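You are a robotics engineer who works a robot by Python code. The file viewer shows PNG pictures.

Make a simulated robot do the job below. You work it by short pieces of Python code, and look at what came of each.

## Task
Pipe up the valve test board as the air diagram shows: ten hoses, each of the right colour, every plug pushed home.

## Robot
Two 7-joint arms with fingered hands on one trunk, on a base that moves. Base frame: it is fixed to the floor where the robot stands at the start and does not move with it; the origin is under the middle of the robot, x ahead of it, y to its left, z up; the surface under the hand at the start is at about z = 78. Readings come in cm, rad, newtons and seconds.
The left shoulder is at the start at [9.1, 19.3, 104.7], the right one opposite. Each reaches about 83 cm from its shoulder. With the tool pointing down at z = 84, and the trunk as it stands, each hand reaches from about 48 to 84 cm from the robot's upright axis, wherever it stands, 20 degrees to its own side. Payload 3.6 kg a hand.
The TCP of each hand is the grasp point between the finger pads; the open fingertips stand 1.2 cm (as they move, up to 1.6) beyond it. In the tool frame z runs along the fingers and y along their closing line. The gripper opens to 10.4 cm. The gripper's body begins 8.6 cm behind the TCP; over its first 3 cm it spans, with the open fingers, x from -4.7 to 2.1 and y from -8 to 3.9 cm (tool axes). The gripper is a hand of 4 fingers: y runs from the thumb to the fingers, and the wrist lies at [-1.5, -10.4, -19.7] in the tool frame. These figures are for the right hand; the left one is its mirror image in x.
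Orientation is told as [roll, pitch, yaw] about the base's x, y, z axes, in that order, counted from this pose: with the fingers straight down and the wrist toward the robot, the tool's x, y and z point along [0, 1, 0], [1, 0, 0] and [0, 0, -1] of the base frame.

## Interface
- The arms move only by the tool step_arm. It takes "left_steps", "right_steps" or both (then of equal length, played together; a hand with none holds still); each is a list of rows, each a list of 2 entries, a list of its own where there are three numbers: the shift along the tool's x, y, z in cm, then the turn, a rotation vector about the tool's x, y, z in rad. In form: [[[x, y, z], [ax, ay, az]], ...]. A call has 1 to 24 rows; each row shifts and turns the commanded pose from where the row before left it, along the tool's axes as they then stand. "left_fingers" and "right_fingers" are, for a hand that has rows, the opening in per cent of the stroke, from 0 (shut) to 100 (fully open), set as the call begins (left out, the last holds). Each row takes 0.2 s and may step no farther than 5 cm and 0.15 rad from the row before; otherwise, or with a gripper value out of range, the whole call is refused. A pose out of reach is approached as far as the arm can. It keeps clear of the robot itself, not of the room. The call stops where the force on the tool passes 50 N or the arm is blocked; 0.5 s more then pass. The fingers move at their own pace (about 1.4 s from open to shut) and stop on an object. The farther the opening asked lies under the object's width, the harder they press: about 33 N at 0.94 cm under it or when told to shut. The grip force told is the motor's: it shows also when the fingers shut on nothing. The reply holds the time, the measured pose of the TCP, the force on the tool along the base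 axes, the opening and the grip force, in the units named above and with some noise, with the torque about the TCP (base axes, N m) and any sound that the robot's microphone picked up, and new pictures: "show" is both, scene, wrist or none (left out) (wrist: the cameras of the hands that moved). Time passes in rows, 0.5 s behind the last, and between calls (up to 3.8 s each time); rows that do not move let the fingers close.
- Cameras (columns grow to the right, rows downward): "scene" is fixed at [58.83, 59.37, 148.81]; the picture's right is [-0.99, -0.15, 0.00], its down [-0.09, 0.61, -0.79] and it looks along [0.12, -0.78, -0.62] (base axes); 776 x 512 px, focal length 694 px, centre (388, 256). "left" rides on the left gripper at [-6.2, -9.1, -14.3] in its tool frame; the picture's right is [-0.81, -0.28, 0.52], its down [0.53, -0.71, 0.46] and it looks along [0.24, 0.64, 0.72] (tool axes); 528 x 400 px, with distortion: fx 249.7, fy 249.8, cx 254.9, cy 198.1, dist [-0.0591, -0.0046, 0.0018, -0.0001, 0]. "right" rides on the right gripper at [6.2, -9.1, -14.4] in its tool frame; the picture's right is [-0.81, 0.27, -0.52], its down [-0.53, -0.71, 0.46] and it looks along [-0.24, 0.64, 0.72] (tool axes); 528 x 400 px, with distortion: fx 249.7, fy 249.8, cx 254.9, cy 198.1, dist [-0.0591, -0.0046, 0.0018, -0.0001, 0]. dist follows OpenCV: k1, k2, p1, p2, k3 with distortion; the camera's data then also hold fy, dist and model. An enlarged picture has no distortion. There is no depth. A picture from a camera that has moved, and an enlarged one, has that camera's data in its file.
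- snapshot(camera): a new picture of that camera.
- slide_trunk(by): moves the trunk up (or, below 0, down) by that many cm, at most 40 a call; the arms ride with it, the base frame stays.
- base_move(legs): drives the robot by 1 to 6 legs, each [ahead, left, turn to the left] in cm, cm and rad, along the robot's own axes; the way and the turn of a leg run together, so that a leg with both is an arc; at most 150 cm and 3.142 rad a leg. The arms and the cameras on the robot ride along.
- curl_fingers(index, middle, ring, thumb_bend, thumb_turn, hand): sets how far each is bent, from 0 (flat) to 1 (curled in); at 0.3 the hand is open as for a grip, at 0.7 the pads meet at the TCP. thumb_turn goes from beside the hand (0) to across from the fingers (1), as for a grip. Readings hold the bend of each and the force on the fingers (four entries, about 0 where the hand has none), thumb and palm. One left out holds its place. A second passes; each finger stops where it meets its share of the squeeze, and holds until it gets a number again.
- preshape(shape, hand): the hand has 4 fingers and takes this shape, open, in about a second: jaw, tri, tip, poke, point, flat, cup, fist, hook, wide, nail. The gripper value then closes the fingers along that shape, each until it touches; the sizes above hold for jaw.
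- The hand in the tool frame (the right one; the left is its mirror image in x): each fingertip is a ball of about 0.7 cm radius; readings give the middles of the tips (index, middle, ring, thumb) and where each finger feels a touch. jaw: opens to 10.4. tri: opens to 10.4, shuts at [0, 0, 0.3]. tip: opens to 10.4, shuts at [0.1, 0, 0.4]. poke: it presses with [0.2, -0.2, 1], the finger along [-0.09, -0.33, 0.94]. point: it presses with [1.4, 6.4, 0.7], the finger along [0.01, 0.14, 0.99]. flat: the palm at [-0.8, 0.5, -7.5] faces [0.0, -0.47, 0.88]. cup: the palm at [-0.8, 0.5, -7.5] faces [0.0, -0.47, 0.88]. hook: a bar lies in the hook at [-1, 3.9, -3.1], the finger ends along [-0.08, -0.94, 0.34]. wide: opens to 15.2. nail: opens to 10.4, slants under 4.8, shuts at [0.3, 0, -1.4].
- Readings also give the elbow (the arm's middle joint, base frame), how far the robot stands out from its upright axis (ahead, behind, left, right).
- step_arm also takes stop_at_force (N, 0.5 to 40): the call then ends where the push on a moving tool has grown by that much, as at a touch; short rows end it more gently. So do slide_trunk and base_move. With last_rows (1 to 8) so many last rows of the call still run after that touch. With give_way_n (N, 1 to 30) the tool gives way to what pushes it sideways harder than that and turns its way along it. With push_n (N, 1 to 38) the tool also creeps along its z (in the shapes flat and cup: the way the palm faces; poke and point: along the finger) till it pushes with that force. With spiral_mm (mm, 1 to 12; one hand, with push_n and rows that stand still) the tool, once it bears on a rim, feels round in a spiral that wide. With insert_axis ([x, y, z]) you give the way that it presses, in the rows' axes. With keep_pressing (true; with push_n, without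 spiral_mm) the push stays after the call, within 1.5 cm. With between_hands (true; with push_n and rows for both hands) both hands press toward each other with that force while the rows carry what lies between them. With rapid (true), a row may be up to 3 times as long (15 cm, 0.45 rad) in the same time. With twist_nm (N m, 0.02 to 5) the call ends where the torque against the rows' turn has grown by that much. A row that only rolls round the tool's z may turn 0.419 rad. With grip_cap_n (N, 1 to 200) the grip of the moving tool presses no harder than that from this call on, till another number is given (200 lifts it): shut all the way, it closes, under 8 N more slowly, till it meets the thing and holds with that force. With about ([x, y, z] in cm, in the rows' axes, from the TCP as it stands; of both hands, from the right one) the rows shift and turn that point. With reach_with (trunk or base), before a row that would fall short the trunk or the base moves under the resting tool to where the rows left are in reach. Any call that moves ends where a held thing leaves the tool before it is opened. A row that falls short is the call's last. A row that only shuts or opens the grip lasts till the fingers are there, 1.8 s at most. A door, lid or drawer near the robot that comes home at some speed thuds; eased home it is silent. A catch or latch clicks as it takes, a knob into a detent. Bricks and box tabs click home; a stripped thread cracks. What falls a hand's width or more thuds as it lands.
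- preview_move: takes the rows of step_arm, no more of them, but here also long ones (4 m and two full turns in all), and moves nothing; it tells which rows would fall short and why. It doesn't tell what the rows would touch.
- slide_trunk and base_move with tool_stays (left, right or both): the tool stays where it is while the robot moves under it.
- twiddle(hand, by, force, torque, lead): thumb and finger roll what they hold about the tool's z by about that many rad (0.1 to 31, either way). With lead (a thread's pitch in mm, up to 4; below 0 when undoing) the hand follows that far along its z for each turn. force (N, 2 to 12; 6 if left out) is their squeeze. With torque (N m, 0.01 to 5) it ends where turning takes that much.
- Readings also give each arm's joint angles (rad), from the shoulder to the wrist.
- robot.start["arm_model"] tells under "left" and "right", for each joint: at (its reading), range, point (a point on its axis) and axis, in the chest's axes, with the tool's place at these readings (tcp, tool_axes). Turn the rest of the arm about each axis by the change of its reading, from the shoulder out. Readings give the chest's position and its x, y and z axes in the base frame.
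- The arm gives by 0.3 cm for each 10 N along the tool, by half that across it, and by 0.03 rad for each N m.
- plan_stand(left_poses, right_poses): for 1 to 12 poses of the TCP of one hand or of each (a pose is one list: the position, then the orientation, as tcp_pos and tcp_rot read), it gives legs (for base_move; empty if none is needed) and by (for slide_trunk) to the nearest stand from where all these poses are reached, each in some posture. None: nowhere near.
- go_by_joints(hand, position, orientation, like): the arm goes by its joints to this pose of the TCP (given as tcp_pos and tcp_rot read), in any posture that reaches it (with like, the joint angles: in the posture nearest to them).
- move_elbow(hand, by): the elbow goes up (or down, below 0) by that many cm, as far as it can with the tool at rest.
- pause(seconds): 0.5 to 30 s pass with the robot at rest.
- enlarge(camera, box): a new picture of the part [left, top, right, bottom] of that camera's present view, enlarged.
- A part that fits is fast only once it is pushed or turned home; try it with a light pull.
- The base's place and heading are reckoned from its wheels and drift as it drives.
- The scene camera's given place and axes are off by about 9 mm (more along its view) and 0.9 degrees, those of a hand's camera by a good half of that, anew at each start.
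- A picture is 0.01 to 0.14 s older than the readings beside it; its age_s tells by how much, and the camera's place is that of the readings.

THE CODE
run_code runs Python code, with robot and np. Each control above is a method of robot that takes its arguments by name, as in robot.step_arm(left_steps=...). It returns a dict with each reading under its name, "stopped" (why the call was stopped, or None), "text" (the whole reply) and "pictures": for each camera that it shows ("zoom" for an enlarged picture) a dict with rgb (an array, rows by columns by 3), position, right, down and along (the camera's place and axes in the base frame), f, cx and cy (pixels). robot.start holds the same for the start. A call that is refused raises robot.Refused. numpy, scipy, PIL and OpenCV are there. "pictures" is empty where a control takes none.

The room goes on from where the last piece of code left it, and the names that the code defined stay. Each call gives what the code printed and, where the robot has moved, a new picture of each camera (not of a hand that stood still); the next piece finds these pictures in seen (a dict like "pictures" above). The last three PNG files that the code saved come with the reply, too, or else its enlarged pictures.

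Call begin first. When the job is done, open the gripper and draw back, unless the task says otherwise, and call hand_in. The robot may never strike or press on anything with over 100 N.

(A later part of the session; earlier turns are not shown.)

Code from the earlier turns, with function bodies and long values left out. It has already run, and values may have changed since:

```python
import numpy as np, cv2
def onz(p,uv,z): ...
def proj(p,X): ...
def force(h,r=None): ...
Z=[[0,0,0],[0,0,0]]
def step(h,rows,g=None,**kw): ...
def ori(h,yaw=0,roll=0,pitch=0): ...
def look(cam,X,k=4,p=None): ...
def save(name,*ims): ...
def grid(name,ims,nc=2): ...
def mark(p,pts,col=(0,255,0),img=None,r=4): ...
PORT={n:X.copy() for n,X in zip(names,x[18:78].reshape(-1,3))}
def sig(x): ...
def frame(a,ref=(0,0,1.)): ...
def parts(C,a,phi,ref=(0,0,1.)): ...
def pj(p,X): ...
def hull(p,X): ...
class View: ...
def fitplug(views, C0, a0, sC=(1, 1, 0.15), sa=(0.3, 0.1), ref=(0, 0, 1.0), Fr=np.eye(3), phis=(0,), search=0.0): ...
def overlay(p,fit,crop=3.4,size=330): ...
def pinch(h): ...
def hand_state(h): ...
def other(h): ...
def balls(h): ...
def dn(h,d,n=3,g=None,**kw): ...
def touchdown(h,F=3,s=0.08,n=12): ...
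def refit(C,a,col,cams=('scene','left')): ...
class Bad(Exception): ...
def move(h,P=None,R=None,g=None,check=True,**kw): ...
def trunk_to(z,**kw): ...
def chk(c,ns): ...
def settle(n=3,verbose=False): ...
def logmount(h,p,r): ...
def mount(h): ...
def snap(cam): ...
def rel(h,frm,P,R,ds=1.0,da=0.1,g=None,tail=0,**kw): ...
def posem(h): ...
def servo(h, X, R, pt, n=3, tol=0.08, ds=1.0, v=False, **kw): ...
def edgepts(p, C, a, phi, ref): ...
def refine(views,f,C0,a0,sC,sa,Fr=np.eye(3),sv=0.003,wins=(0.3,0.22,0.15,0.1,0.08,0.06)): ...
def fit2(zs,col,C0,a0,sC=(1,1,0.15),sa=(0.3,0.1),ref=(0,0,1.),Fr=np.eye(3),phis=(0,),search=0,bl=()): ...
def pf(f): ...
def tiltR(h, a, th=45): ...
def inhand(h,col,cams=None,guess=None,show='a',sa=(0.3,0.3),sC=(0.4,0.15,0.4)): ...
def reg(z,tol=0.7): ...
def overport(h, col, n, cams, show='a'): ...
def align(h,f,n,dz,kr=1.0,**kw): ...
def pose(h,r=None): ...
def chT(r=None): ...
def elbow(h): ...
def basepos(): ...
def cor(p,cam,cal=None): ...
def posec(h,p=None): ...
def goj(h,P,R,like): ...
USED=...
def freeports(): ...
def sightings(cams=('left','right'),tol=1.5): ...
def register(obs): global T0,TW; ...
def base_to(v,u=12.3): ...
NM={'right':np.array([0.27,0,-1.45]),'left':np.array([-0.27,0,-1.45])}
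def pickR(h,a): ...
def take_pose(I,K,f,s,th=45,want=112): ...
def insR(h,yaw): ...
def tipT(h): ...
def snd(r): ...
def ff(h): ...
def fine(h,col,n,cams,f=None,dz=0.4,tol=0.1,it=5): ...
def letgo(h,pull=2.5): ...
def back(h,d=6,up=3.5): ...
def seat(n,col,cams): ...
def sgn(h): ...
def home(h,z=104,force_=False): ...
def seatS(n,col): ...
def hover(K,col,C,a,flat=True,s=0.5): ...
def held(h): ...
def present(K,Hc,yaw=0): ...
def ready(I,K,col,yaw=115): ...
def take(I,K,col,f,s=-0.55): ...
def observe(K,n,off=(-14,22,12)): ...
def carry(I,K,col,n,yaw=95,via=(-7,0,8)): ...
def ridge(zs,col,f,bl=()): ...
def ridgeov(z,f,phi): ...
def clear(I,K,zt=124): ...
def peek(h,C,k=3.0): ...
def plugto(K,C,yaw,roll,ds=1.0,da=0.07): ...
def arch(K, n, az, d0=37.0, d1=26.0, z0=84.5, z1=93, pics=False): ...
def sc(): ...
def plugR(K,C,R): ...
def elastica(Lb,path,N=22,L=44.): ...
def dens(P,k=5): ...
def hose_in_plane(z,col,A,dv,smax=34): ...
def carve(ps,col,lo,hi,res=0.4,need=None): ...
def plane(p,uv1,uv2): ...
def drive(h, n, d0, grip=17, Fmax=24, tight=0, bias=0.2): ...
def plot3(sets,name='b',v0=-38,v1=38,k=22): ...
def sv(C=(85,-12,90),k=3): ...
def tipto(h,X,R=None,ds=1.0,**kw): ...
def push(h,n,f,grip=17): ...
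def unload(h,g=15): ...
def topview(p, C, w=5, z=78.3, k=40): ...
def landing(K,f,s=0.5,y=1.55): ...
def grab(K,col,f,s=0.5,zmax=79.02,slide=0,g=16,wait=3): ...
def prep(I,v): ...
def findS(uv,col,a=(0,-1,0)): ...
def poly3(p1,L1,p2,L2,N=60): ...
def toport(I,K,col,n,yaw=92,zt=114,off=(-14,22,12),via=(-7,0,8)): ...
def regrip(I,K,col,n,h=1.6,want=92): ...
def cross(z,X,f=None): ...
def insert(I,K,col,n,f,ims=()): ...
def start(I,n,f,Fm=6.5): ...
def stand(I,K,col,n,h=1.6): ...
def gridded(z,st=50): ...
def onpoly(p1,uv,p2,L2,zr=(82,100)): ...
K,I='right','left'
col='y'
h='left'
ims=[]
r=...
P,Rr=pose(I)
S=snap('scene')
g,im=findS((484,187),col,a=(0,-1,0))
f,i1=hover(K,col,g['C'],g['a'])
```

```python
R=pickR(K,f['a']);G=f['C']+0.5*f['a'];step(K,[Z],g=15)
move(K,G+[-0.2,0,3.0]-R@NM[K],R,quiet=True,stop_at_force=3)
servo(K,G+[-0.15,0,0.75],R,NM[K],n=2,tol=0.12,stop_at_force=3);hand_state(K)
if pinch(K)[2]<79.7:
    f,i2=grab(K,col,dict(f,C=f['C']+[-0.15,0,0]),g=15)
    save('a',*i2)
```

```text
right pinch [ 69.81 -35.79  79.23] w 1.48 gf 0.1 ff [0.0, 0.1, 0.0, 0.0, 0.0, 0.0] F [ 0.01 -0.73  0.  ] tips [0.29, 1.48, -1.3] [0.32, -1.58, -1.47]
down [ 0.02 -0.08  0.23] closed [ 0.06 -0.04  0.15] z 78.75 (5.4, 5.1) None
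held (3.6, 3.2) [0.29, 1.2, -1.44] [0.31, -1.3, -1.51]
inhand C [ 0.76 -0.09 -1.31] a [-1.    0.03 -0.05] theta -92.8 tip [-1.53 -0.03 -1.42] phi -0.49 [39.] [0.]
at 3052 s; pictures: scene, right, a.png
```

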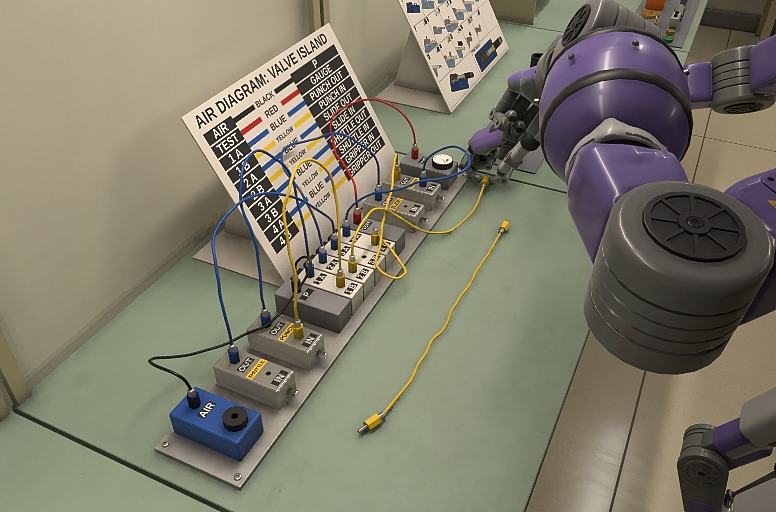

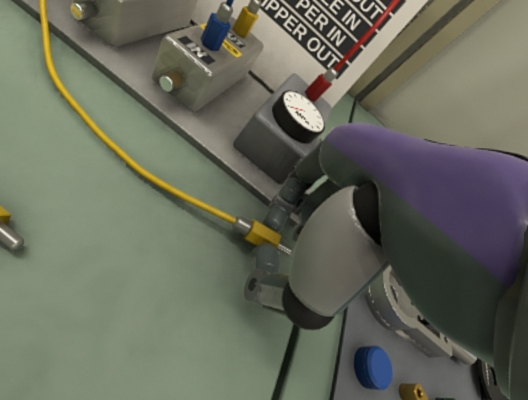

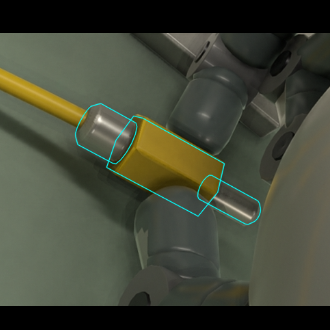

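```python
present(K,(60,-21,94))
i0=sv((70,-14,92),3)
f,i3=ready(I,K,col)
save('a',*i3);save('b',i0)
```

```text
right at [ 59.87 -19.78  93.26] err 0.24 0.002 F [ 0.34 -0.42 -0.4 ] elb [ 21.1  -40.64  95.43] q [ 0.38  0.45 -0.07  1.57  2.06 -0.85 -0.05]
left at [ 56.07 -19.29 101.71] err 0.29 0.006 F [ 0.42  0.34 -0.2 ] elb [ 45.29  24.5  117.35] q [ 1.72  0.5  -1.56  2.06  0.95 -0.66 -0.54]
inhand C [ 0.69  0.04 -1.15] a [-1.   -0.01 -0.04] theta -92.5 tip [-1.6   0.01 -1.25] phi -0.42 [41. 46.] [0.   0.05]
at 3062 s; pictures: scene, right, left, a.png, b.png
```

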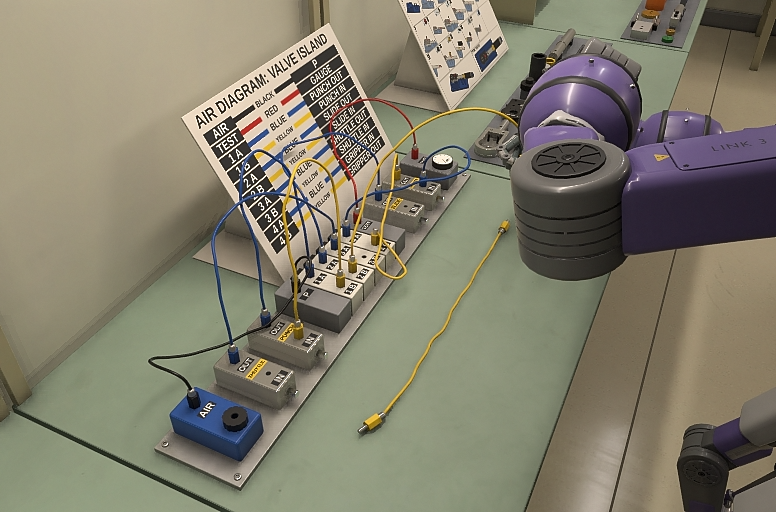

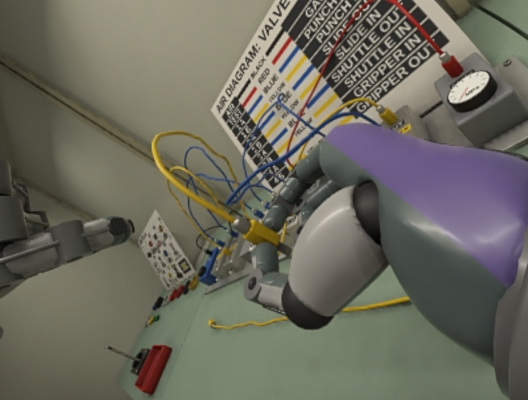

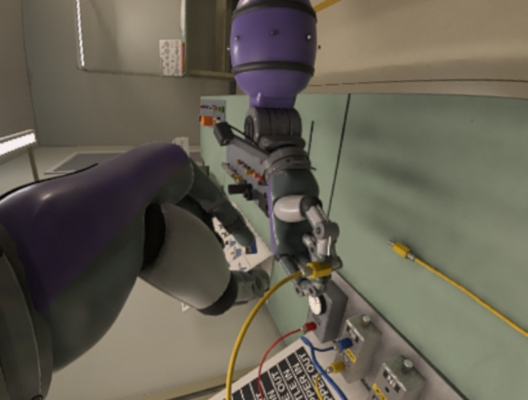

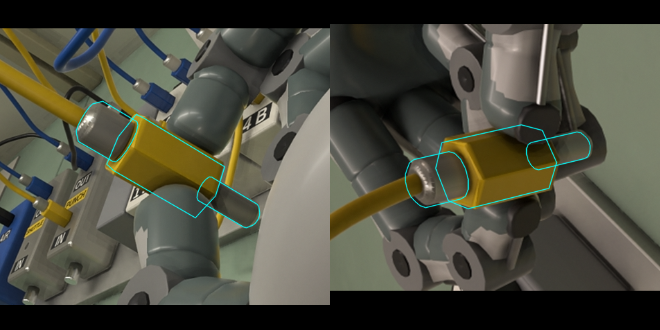

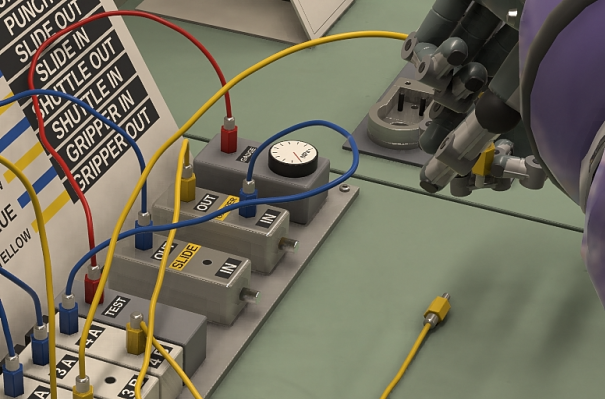

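```python
f,ims=take(I,K,col,f)
grid('a',ims,3)
```

```text
take angle 96
offset in tool [ 0.04 -0.01 -0.05] a [-0.7   0.    0.71] [44. 16.]
closed (4.9, 4.8) [-0.1, 1.09, 0.48] [0.0, -1.31, 0.28] K (3.4, 3.4)
inhand C [-0.39 -0.02  0.61] a [-0.7  -0.02  0.71] theta 44.7 tip [-2.01 -0.08  2.25] phi 0.08 [37. 34.] [0.   0.08]
at 3071 s; pictures: scene, right, left, a.png
```

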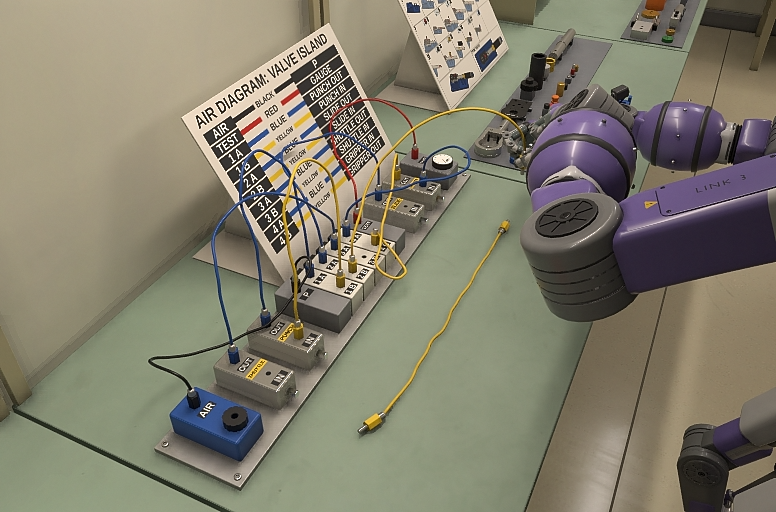

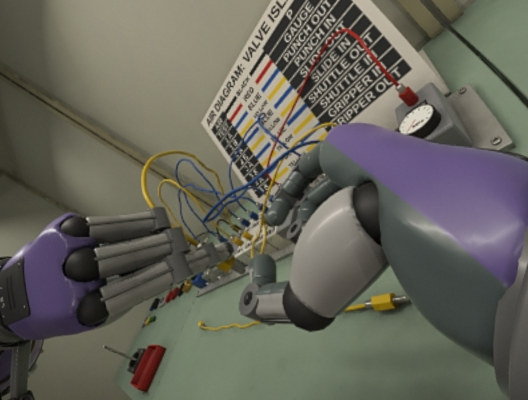

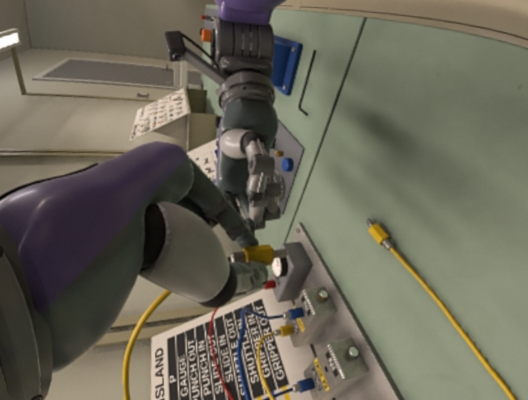

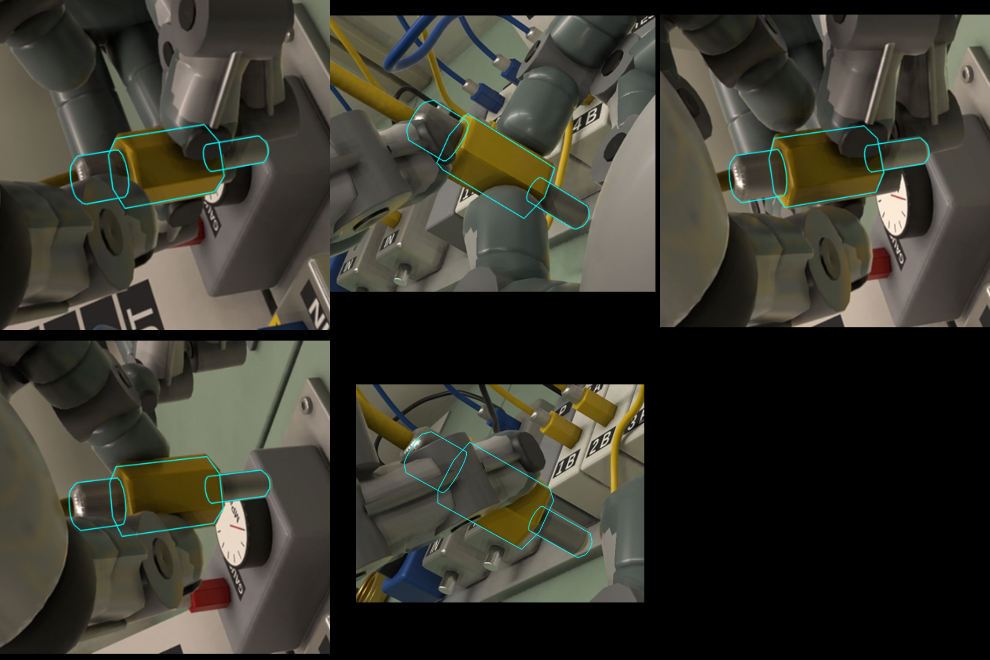

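```python
n='SLIDE_IN';Pt=PORT[n]
PK,RK=pose(K);move(K,PK-5*RK[:,2],RK,quiet=True)
R=insR(I,93)
tipto(I,[63,-19,98.5],insR(I,97),ds=1.5)
observe(K,n,(-14,22,12))
tipto(I,[74,-17.3,98],R,ds=1.5,stop_at_force=3)
trunk_to(115,tool_stays='both');held(I)
R=insR(I,90)
r=tipto(I,[77,-17.1,92],R,ds=1.0,stop_at_force=3)
save('a',snap(I),look(K,np.array([76,-17,90.]),2.2),sv((76,-15,92),3.2));print(force(I))
```

```text
right at [ 64.16 -38.95  94.65] err 0.15 0.010 F [-0.08  0.6   0.2 ] elb [ 22.25 -50.91 104.08] q [ 0.45  0.88  0.06  1.66  1.78 -1.07 -2.21]
trunk [15.13, -12.84, 114.93] None
[-0.59  0.55 -0.1 ]
at 3091 s; pictures: scene, right, left, a.png
```

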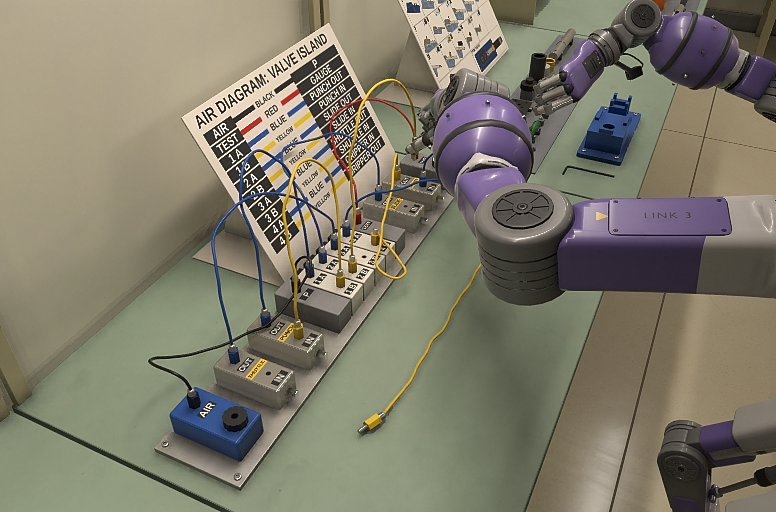

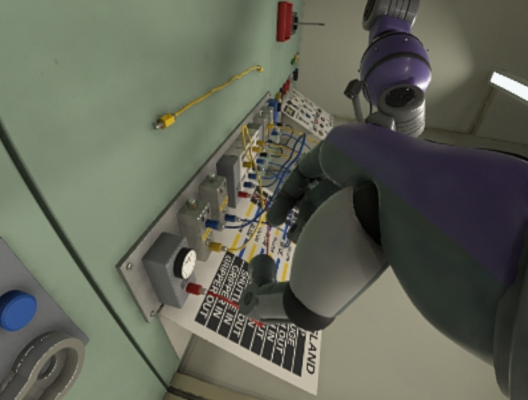

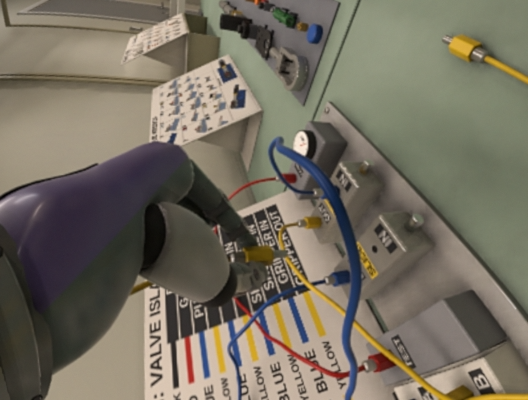

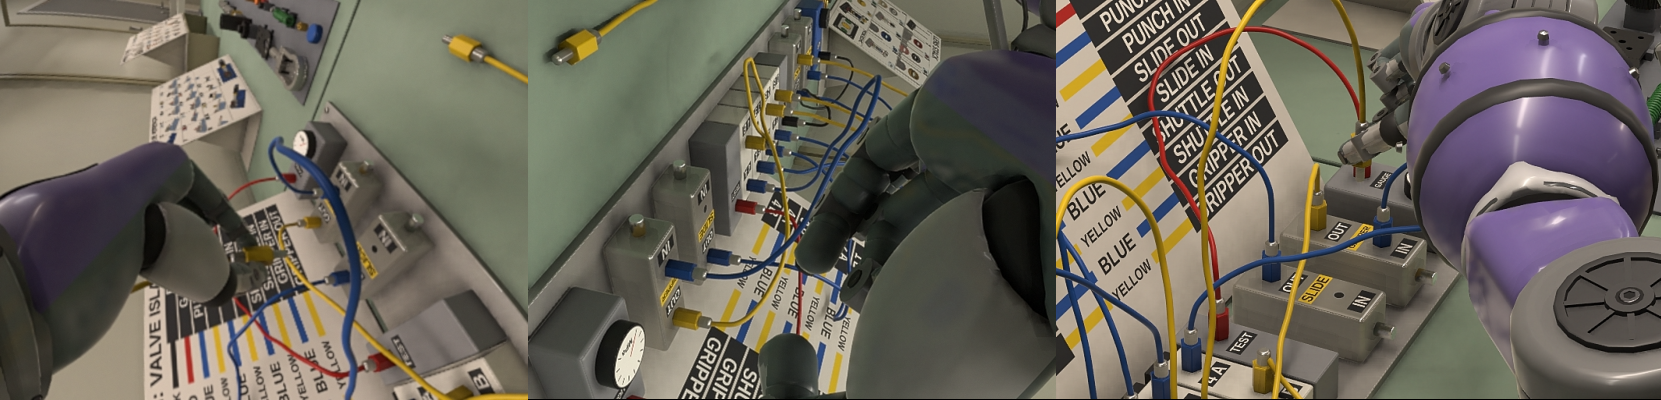

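```python
r=tipto(I,[77,-17.1,86.3],R,ds=0.8,stop_at_force=3);print(force(I),r['stopped'])
i0=snap(I)
if not r['stopped']:
    servo(I,Pt+[0,0,1.3],R,tipT(I),n=1,stop_at_force=3);held(I)
    f,i1=overport(I,col,n,[I,K],None);save('a',*i1)
save('b',i0,look(I,Pt+[0,0,2],2.2),look(K,Pt+[0,0,3],3))
```

```text
[ 0.45 -1.12 -0.6 ] None
tip-port [0.01 0.01 1.35] a [ 0.02 -0.01 -1.  ] inl [45. 27.] off [0.   0.04] reg [True, True] dP [ 0.   -0.05  0.11] HOLD [-0.45 -0.08  0.55] [-0.69 -0.02  0.72]
at 3096 s; pictures: scene, left, a.png, b.png
```

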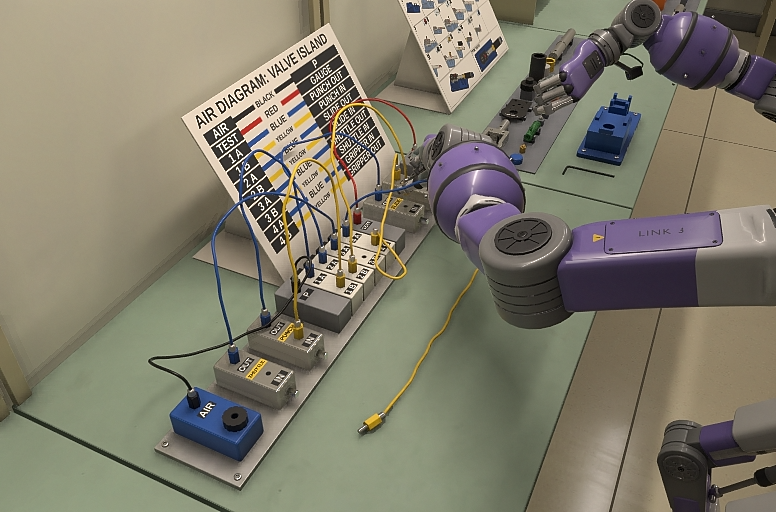

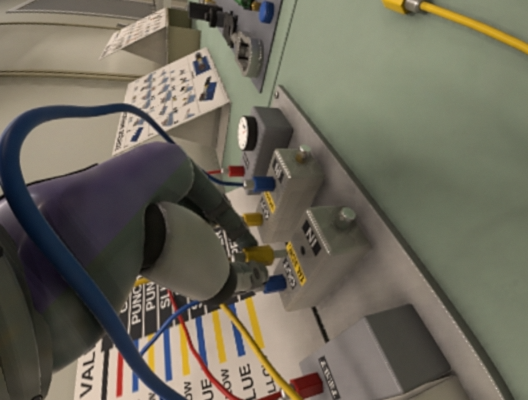

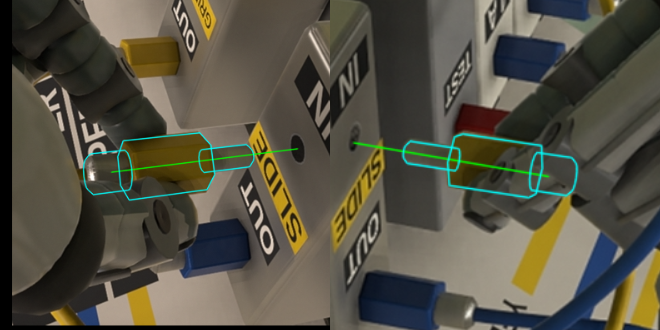

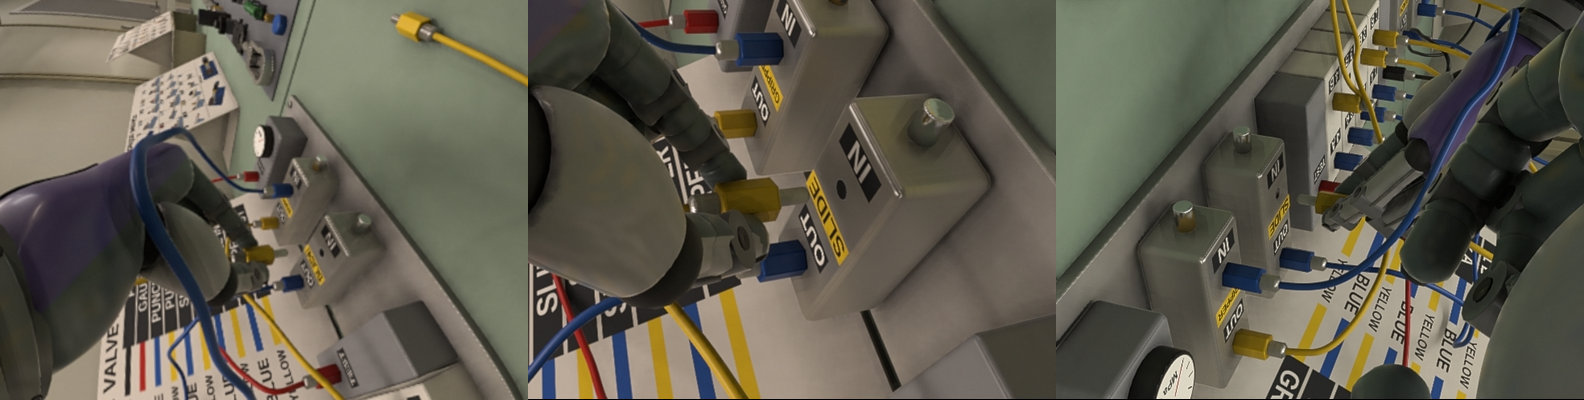

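```python
for tr in range(3):
    f,i2=fine(I,col,n,[I,K],f,tol=0.08)
    try: sn=push(I,n,f);break
    except Bad as e:
        if str(e)!='pin on the rim' or tr==2: save('a',*i2);raise
        dn(I,(0,0,0.3),1);f,ims=overport(I,col,n,[I,K],None)
if sn:
    unload(I);P,Rr=pose(I)
    move(I,P+[-1.3,0,0.7],Rr,quiet=True);move(I,P+[-3.5,0,4.5],Rr,ds=1.0,quiet=True,stop_at_force=3);USED[n]=col
    g,i3,zs=seat(n,col,[I,K]);save('a',*i2,*i3)
else: save('a',*i2,look(I,PORT[n],4))
```

```text
tip-port [-0.02  0.02  0.45] a [ 0.03 -0.02 -1.  ] inl [40. 28.] off [0.   0.03] reg [True, True] dP [ 0.06 -0.03  0.19] HOLD [-0.45 -0.09  0.55] [-0.68 -0.01  0.73]
enter -0.28:-0.4(0,0) -0.08:-0.4(-0,-0) -0.07:-0.3(0,-0) 0.12:-0.1(0,-0) 0.25:1.0(-0,0) 0.43:2.3(0,0)
drive 0.57:3.3(-0,0) 0.68:2.9(0,1) 0.72:3.7(0,0) 0.85:5.3(-0,0) 0.84:5.9(0,-0) 0.86:7.0(-0,-1) 0.91:8.4(0,0) 1.03:8.9(-0,0) 1.10:10.7(-0,0) 1.09:11.2(-0,-1) 1.33:9.1(-0,1)* 1.50:8.6(-0,1) 1.55:10.5(0,1) 1.50:11.0(-0,1) 1.52:12.3(1,2) 1.56:13.5(-2,2) 1.59:16.8(0,1) snap 1 [-0.14, 1.15, 0.4] [-0.02, -1.09, 0.33]
seat SLIDE_IN hex centre over the port [0.01 0.04 0.86] [33. 42.]
at 3122 s; pictures: scene, left, a.png
```

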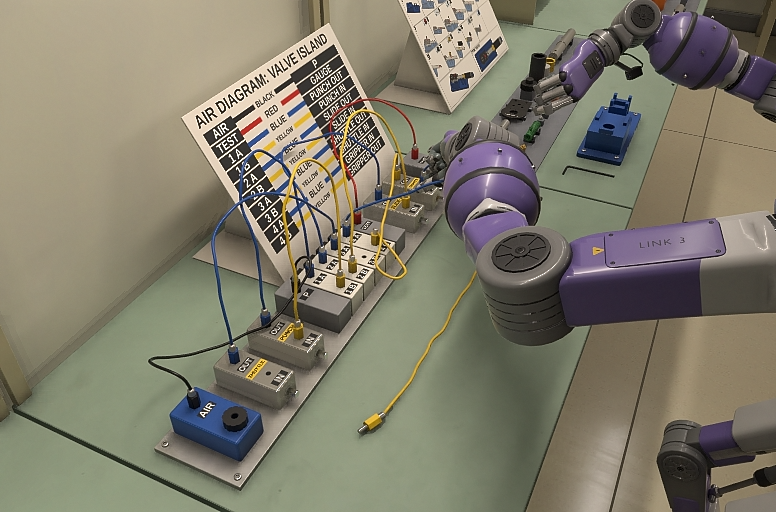

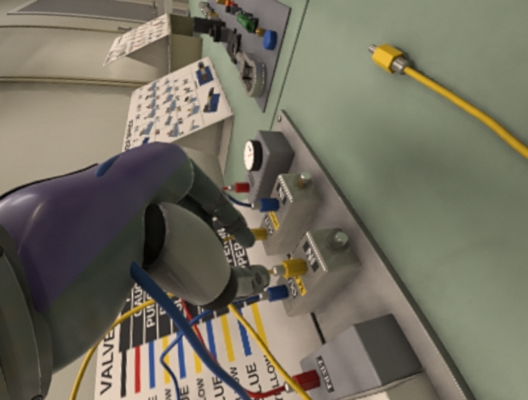

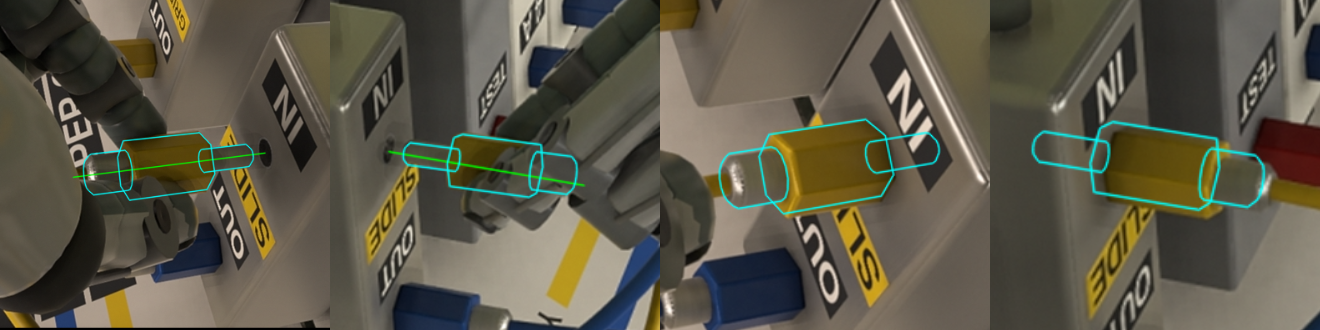

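```python
hand_state(I);print(pose(I)[0])
save('a',look('scene',np.array([72,-15,92.]),4.5))
P,Rr=pose(K);move(K,P+[-5,0,-2],ori(K,85,-60,0),quiet=True)
save('b',snap(K),look(K,np.array([70,-16,93.]),2.5))
```

```text
left pinch [ 74.73 -16.93  88.21] w 1.73 gf 0.0 ff [0.0, 0.0, 0.0, 0.0, 0.1, 0.0] F [ 1.48 -0.07 -1.2 ] tips [-0.13, 1.6, 0.4] [-0.1, -1.49, 0.34]
[ 74.55 -16.87  88.55]
at 3123 s; pictures: scene, right, a.png, b.png
```

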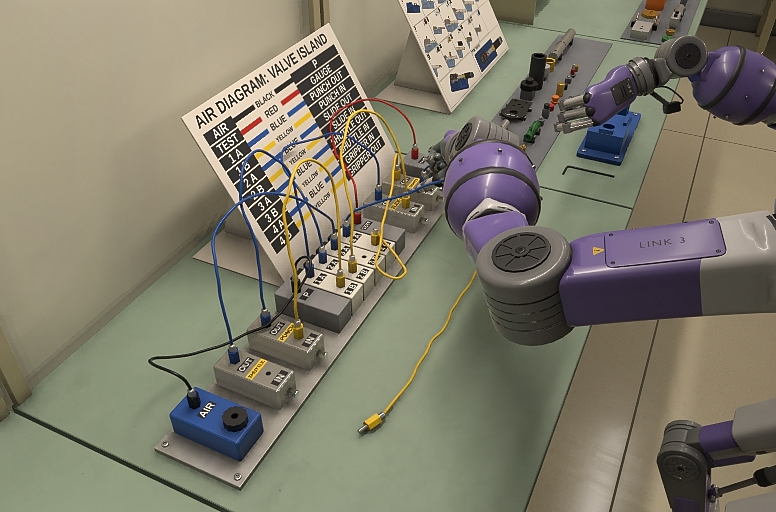

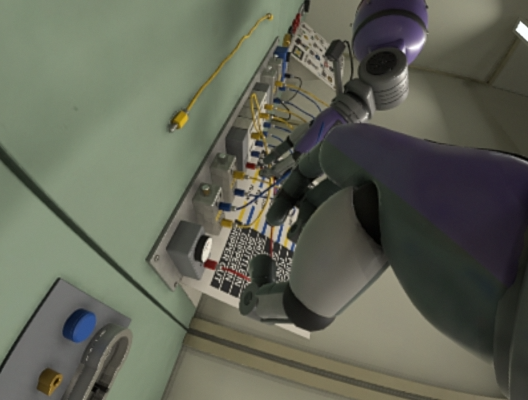

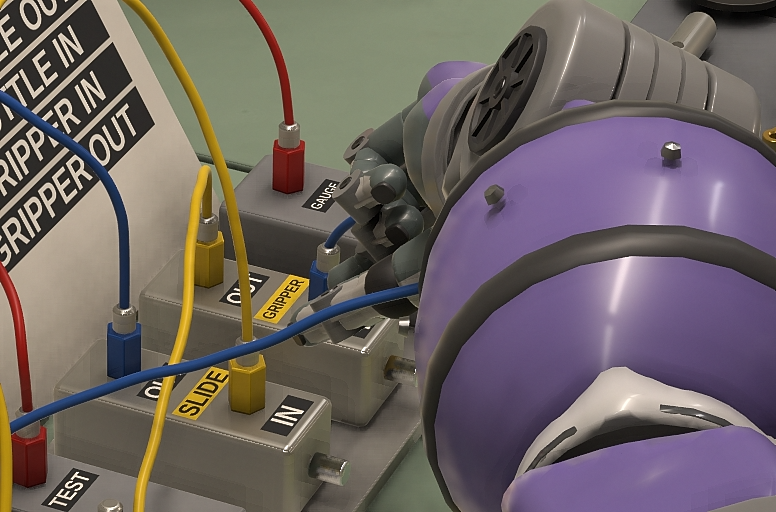

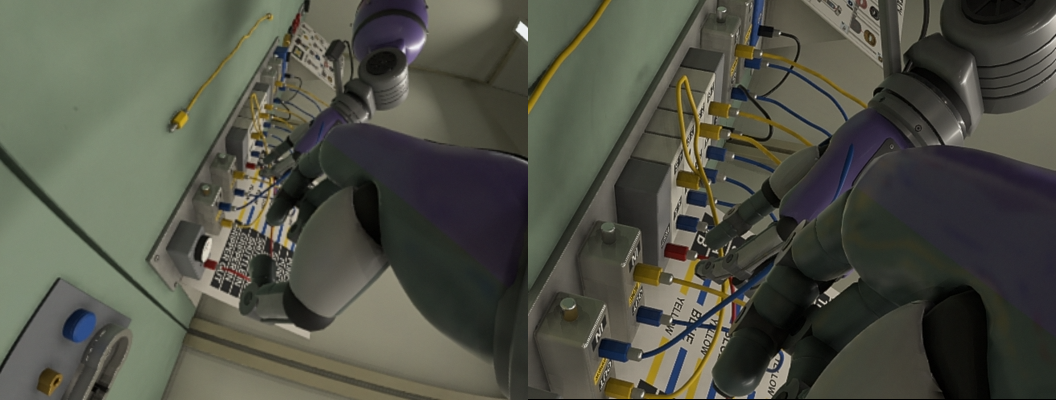

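```python
ims=[]
dn(I,(0,0,0),3);print(force(I))
for d in ((1.5,0,0.3),(1.0,0,1.5),(0,0,2.0)):
    r=dn(I,d,3,stop_at_force=2.5);print(pose(I)[0],force(I),r['stopped']);ims.append(snap(I))
    if r['stopped']: break
save('a',*ims);save('b',look(K,np.array([70,-16,95.]),2.5))
```

```text
[ 1.88 -0.35 -1.48]
[ 75.98 -16.88  88.95] [ 0.18 -0.13 -0.36] None
[ 76.96 -16.89  90.41] [-0.18 -0.   -0.28] None
[ 77.15 -16.8   92.23] [ 1.22 -0.24 -2.52] stopped in row 3 (left hand): the force on the tool changed by as much as was asked; the commanded pose now lies on the row's line, as far along as the tool got
at 3129 s; pictures: scene, left, a.png, b.png
```

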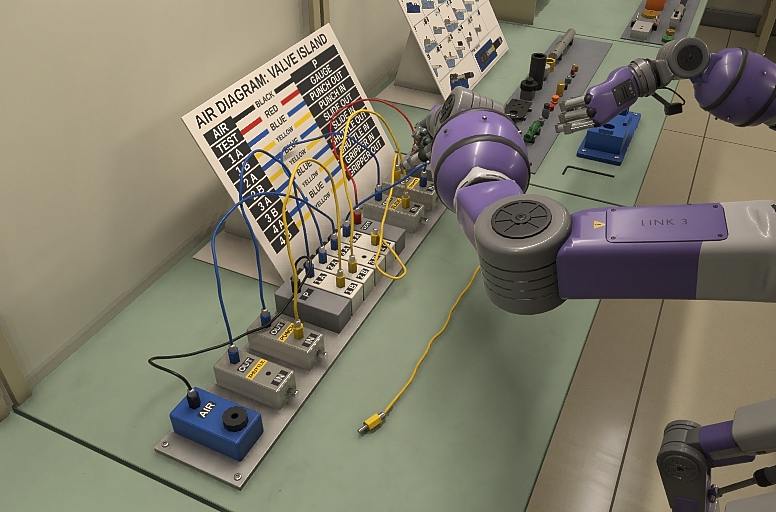

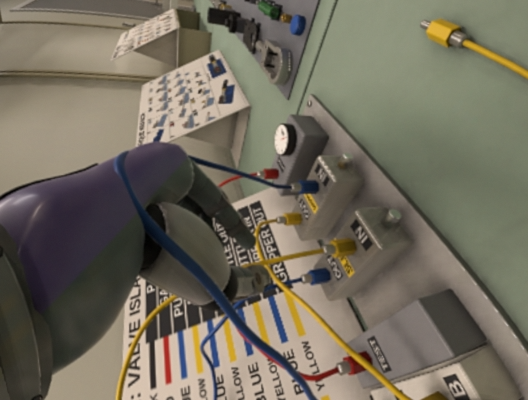

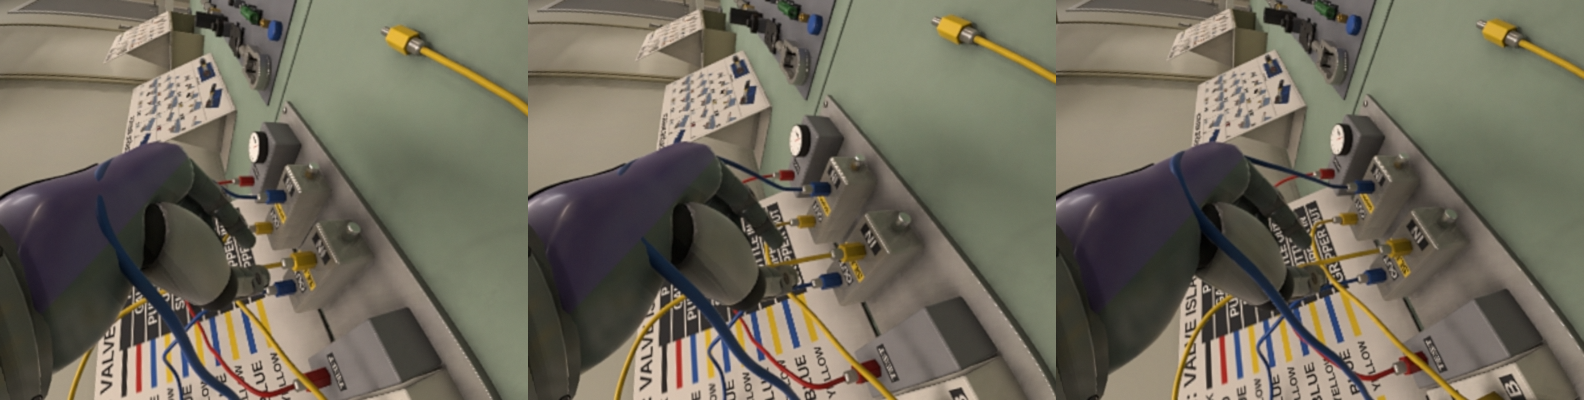

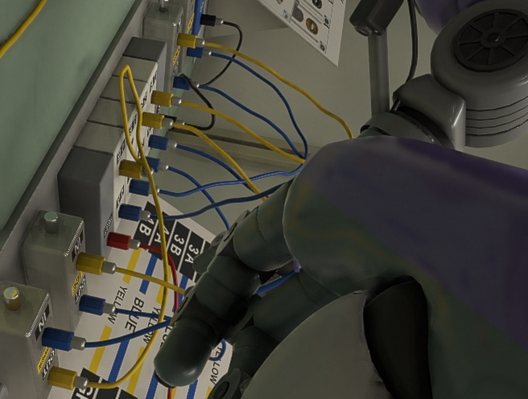

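```python
ims=[]
for d in ((1.3,0,-1.3),(1.5,0,1.0),(1.5,0,1.2)):
    r=dn(I,d,3,stop_at_force=3);print(pose(I)[0],force(I),r['stopped']);ims.append(snap(I))
    if r['stopped']: break
save('a',*ims);save('b',look(K,np.array([76,-16,95.]),2.5),sv((77,-15,95),4))
```

```text
[ 78.22 -16.82  90.98] [ 0.07  0.35 -0.06] None
[ 79.73 -16.64  92.18] [0.1  0.   0.02] None
[ 81.26 -16.93  93.38] [ 0.08 -0.06  0.11] None
at 3133 s; pictures: scene, left, a.png, b.png
```

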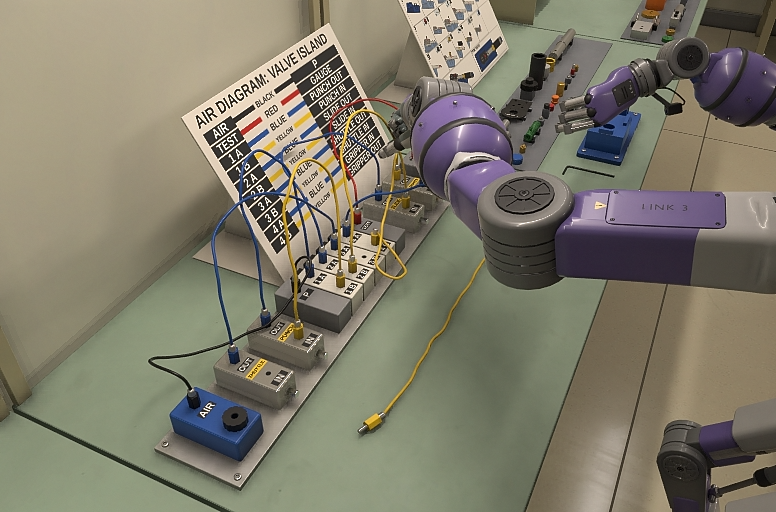

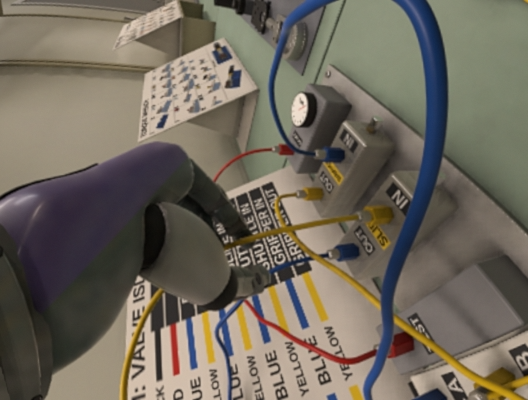

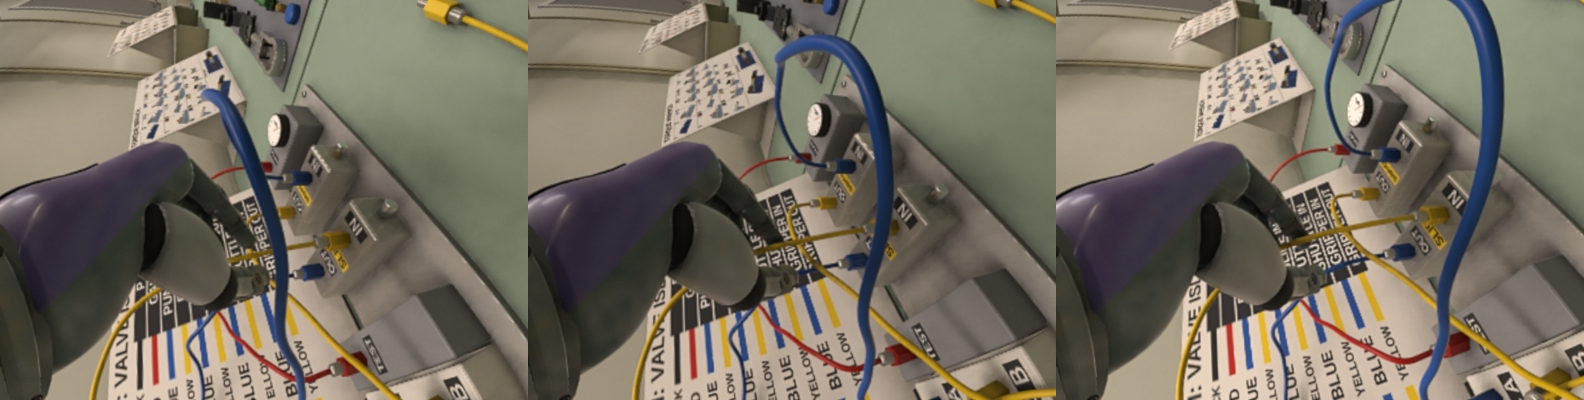

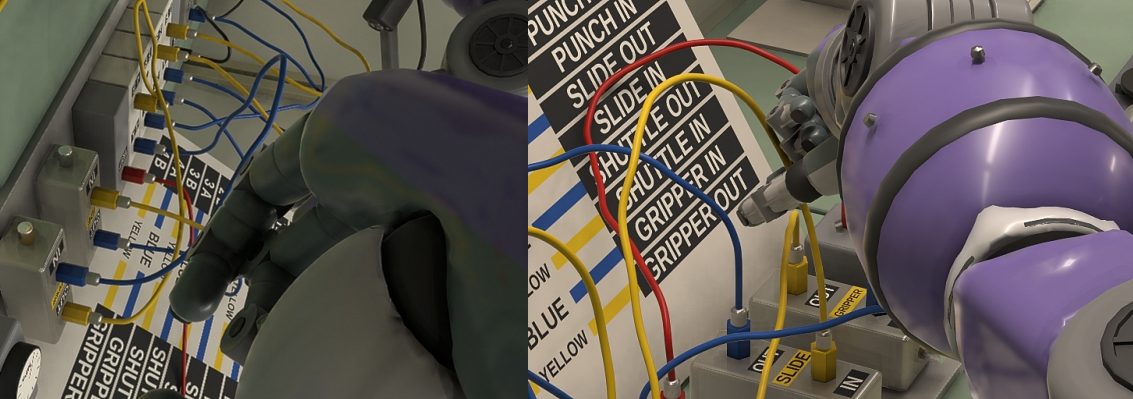

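```python
step(I,[Z]*2,g=28);P,Rr=pose(I);ims=[]
for d in ((-4,0,3.0),(-8,0,6.0),(-17,2,8.5)):
    r=move(I,P+d,Rr,ds=1.0,stop_at_force=2.0);ims.append(snap(I))
    if r['stopped']: break
save('a',*ims)
```

```text
left at [ 77.39 -16.65  96.03] err 0.45 0.000 F [-0.71  0.62 -0.8 ] elb [ 49.73  18.64 109.34] q [ 1.94  0.31 -1.43  1.47  1.02 -0.73 -0.53]
left at [ 73.1  -16.91  99.4 ] err 0.16 0.000 F [ 0.29  0.09 -0.8 ] elb [ 49.9   20.19 110.5 ] q [ 1.98  0.36 -1.39  1.67  0.96 -0.85 -0.39]
left at [ 64.39 -14.94 102.1 ] err 0.27 0.000 F [-0.29 -0.09 -0.1 ] elb [ 48.43  23.62 111.65] q [ 2.01  0.48 -1.35  2.06  0.88 -1.05 -0.14]
at 3144 s; pictures: scene, left, a.png
```

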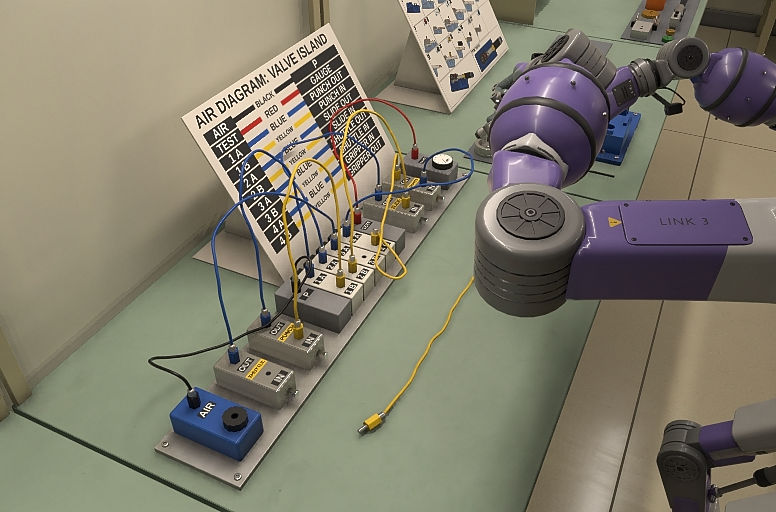

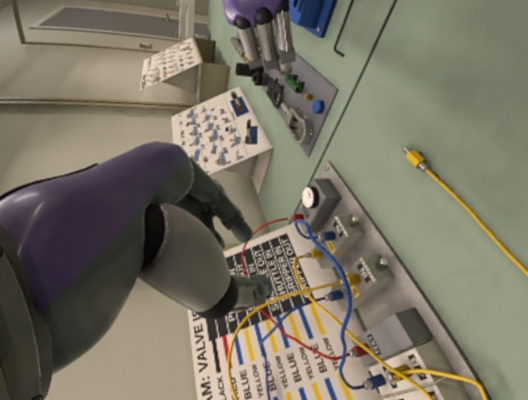

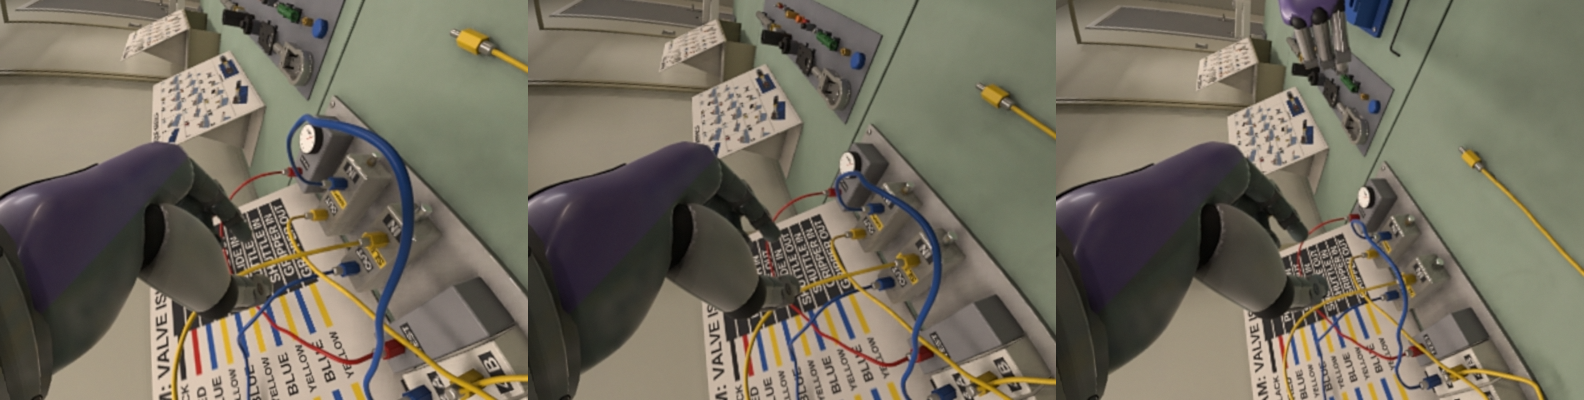

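```python
move(I,[62,2,103],ori(I,60,-20,0),quiet=True)
P,Rr=pose(K);move(K,[60,P[1],101],ori(K,65,-15,0),quiet=True)
home(K,102);move(I,[58,12,103],ori(I,40,-10,0),quiet=True)
ims=[seatS(n_,c_) for n_,c_ in (('SLIDE_IN','y'),('4A','b'),('GRIPPER_IN','b'),('4B','y'),('GRIPPER_OUT','y'))]
save('a',*ims)
home(I,102);trunk_to(122)
```

```text
goj None [ 1.07  1.62 -0.31  2.13  1.69 -1.05  0.48] [ 22.37 -57.87 115.55]
seat (scene) SLIDE_IN [-0.   -0.    0.94] [39.]
seat (scene) 4A [-0.02 -0.01  0.99] [29.]
seat (scene) GRIPPER_IN [-0.01 -0.01  0.94] [37.]
seat (scene) 4B [-0.01 -0.01  0.97] [28.]
seat (scene) GRIPPER_OUT [-0.01 -0.    0.95] [35.]
trunk [13.36, -12.34, 122.01] None
at 3156 s; pictures: scene, right, left, a.png
```

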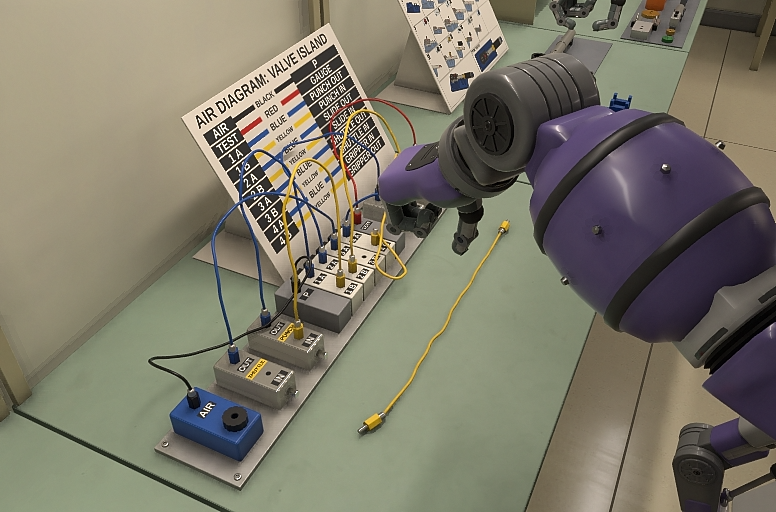

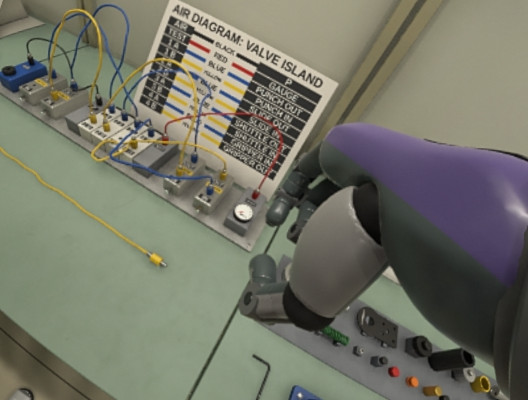

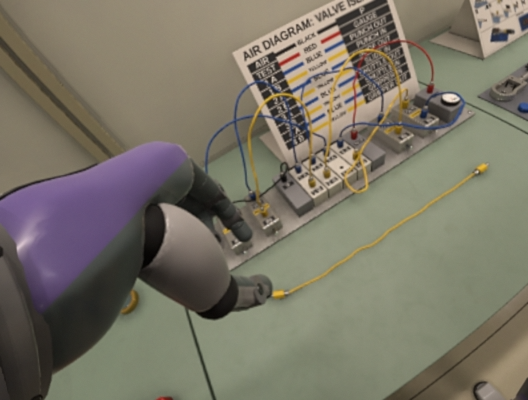

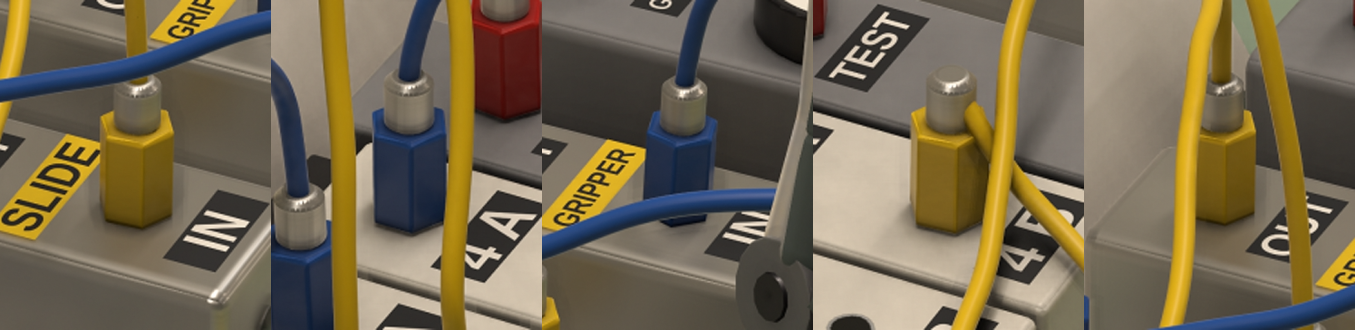

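```python
base_to(3.0)
move('left',[58,22,101],ori('left',45,-10,0),quiet=True)
move('right',[58,-14,101],ori('right',45,-10,0),quiet=True)
ob=[sightings(),sightings()]
print([[(h,list(o)) for h,z,o in x] for x in ob])
for h,z,o in ob[0]: print(h,{n:np.round(onz(z,uv,PORT[n][2])-PORT[n],2) for n,uv in o.items()})
save('a',*[mark(z,[PORT[n] for n in o]) for h,z,o in ob[0]][:3])
```

```text
base None (array([12.15,  2.7 ]), np.float64(0.012411128629991663))
[[('left', ['SHUTTLE_IN']), ('left', ['3B']), ('right', ['SHUTTLE_IN']), ('right', ['3B'])], [('left', ['SHUTTLE_IN']), ('left', ['3B']), ('right', ['SHUTTLE_IN']), ('right', ['3B'])]]
left {'SHUTTLE_IN': array([-0.34,  0.16,  0.  ])}
left {'3B': array([-0.32,  0.32,  0.  ])}
right {'SHUTTLE_IN': array([0.07, 0.17, 0.  ])}
right {'3B': array([0.03, 0.14, 0.  ])}
at 3161 s; pictures: scene, right, left, a.png
```

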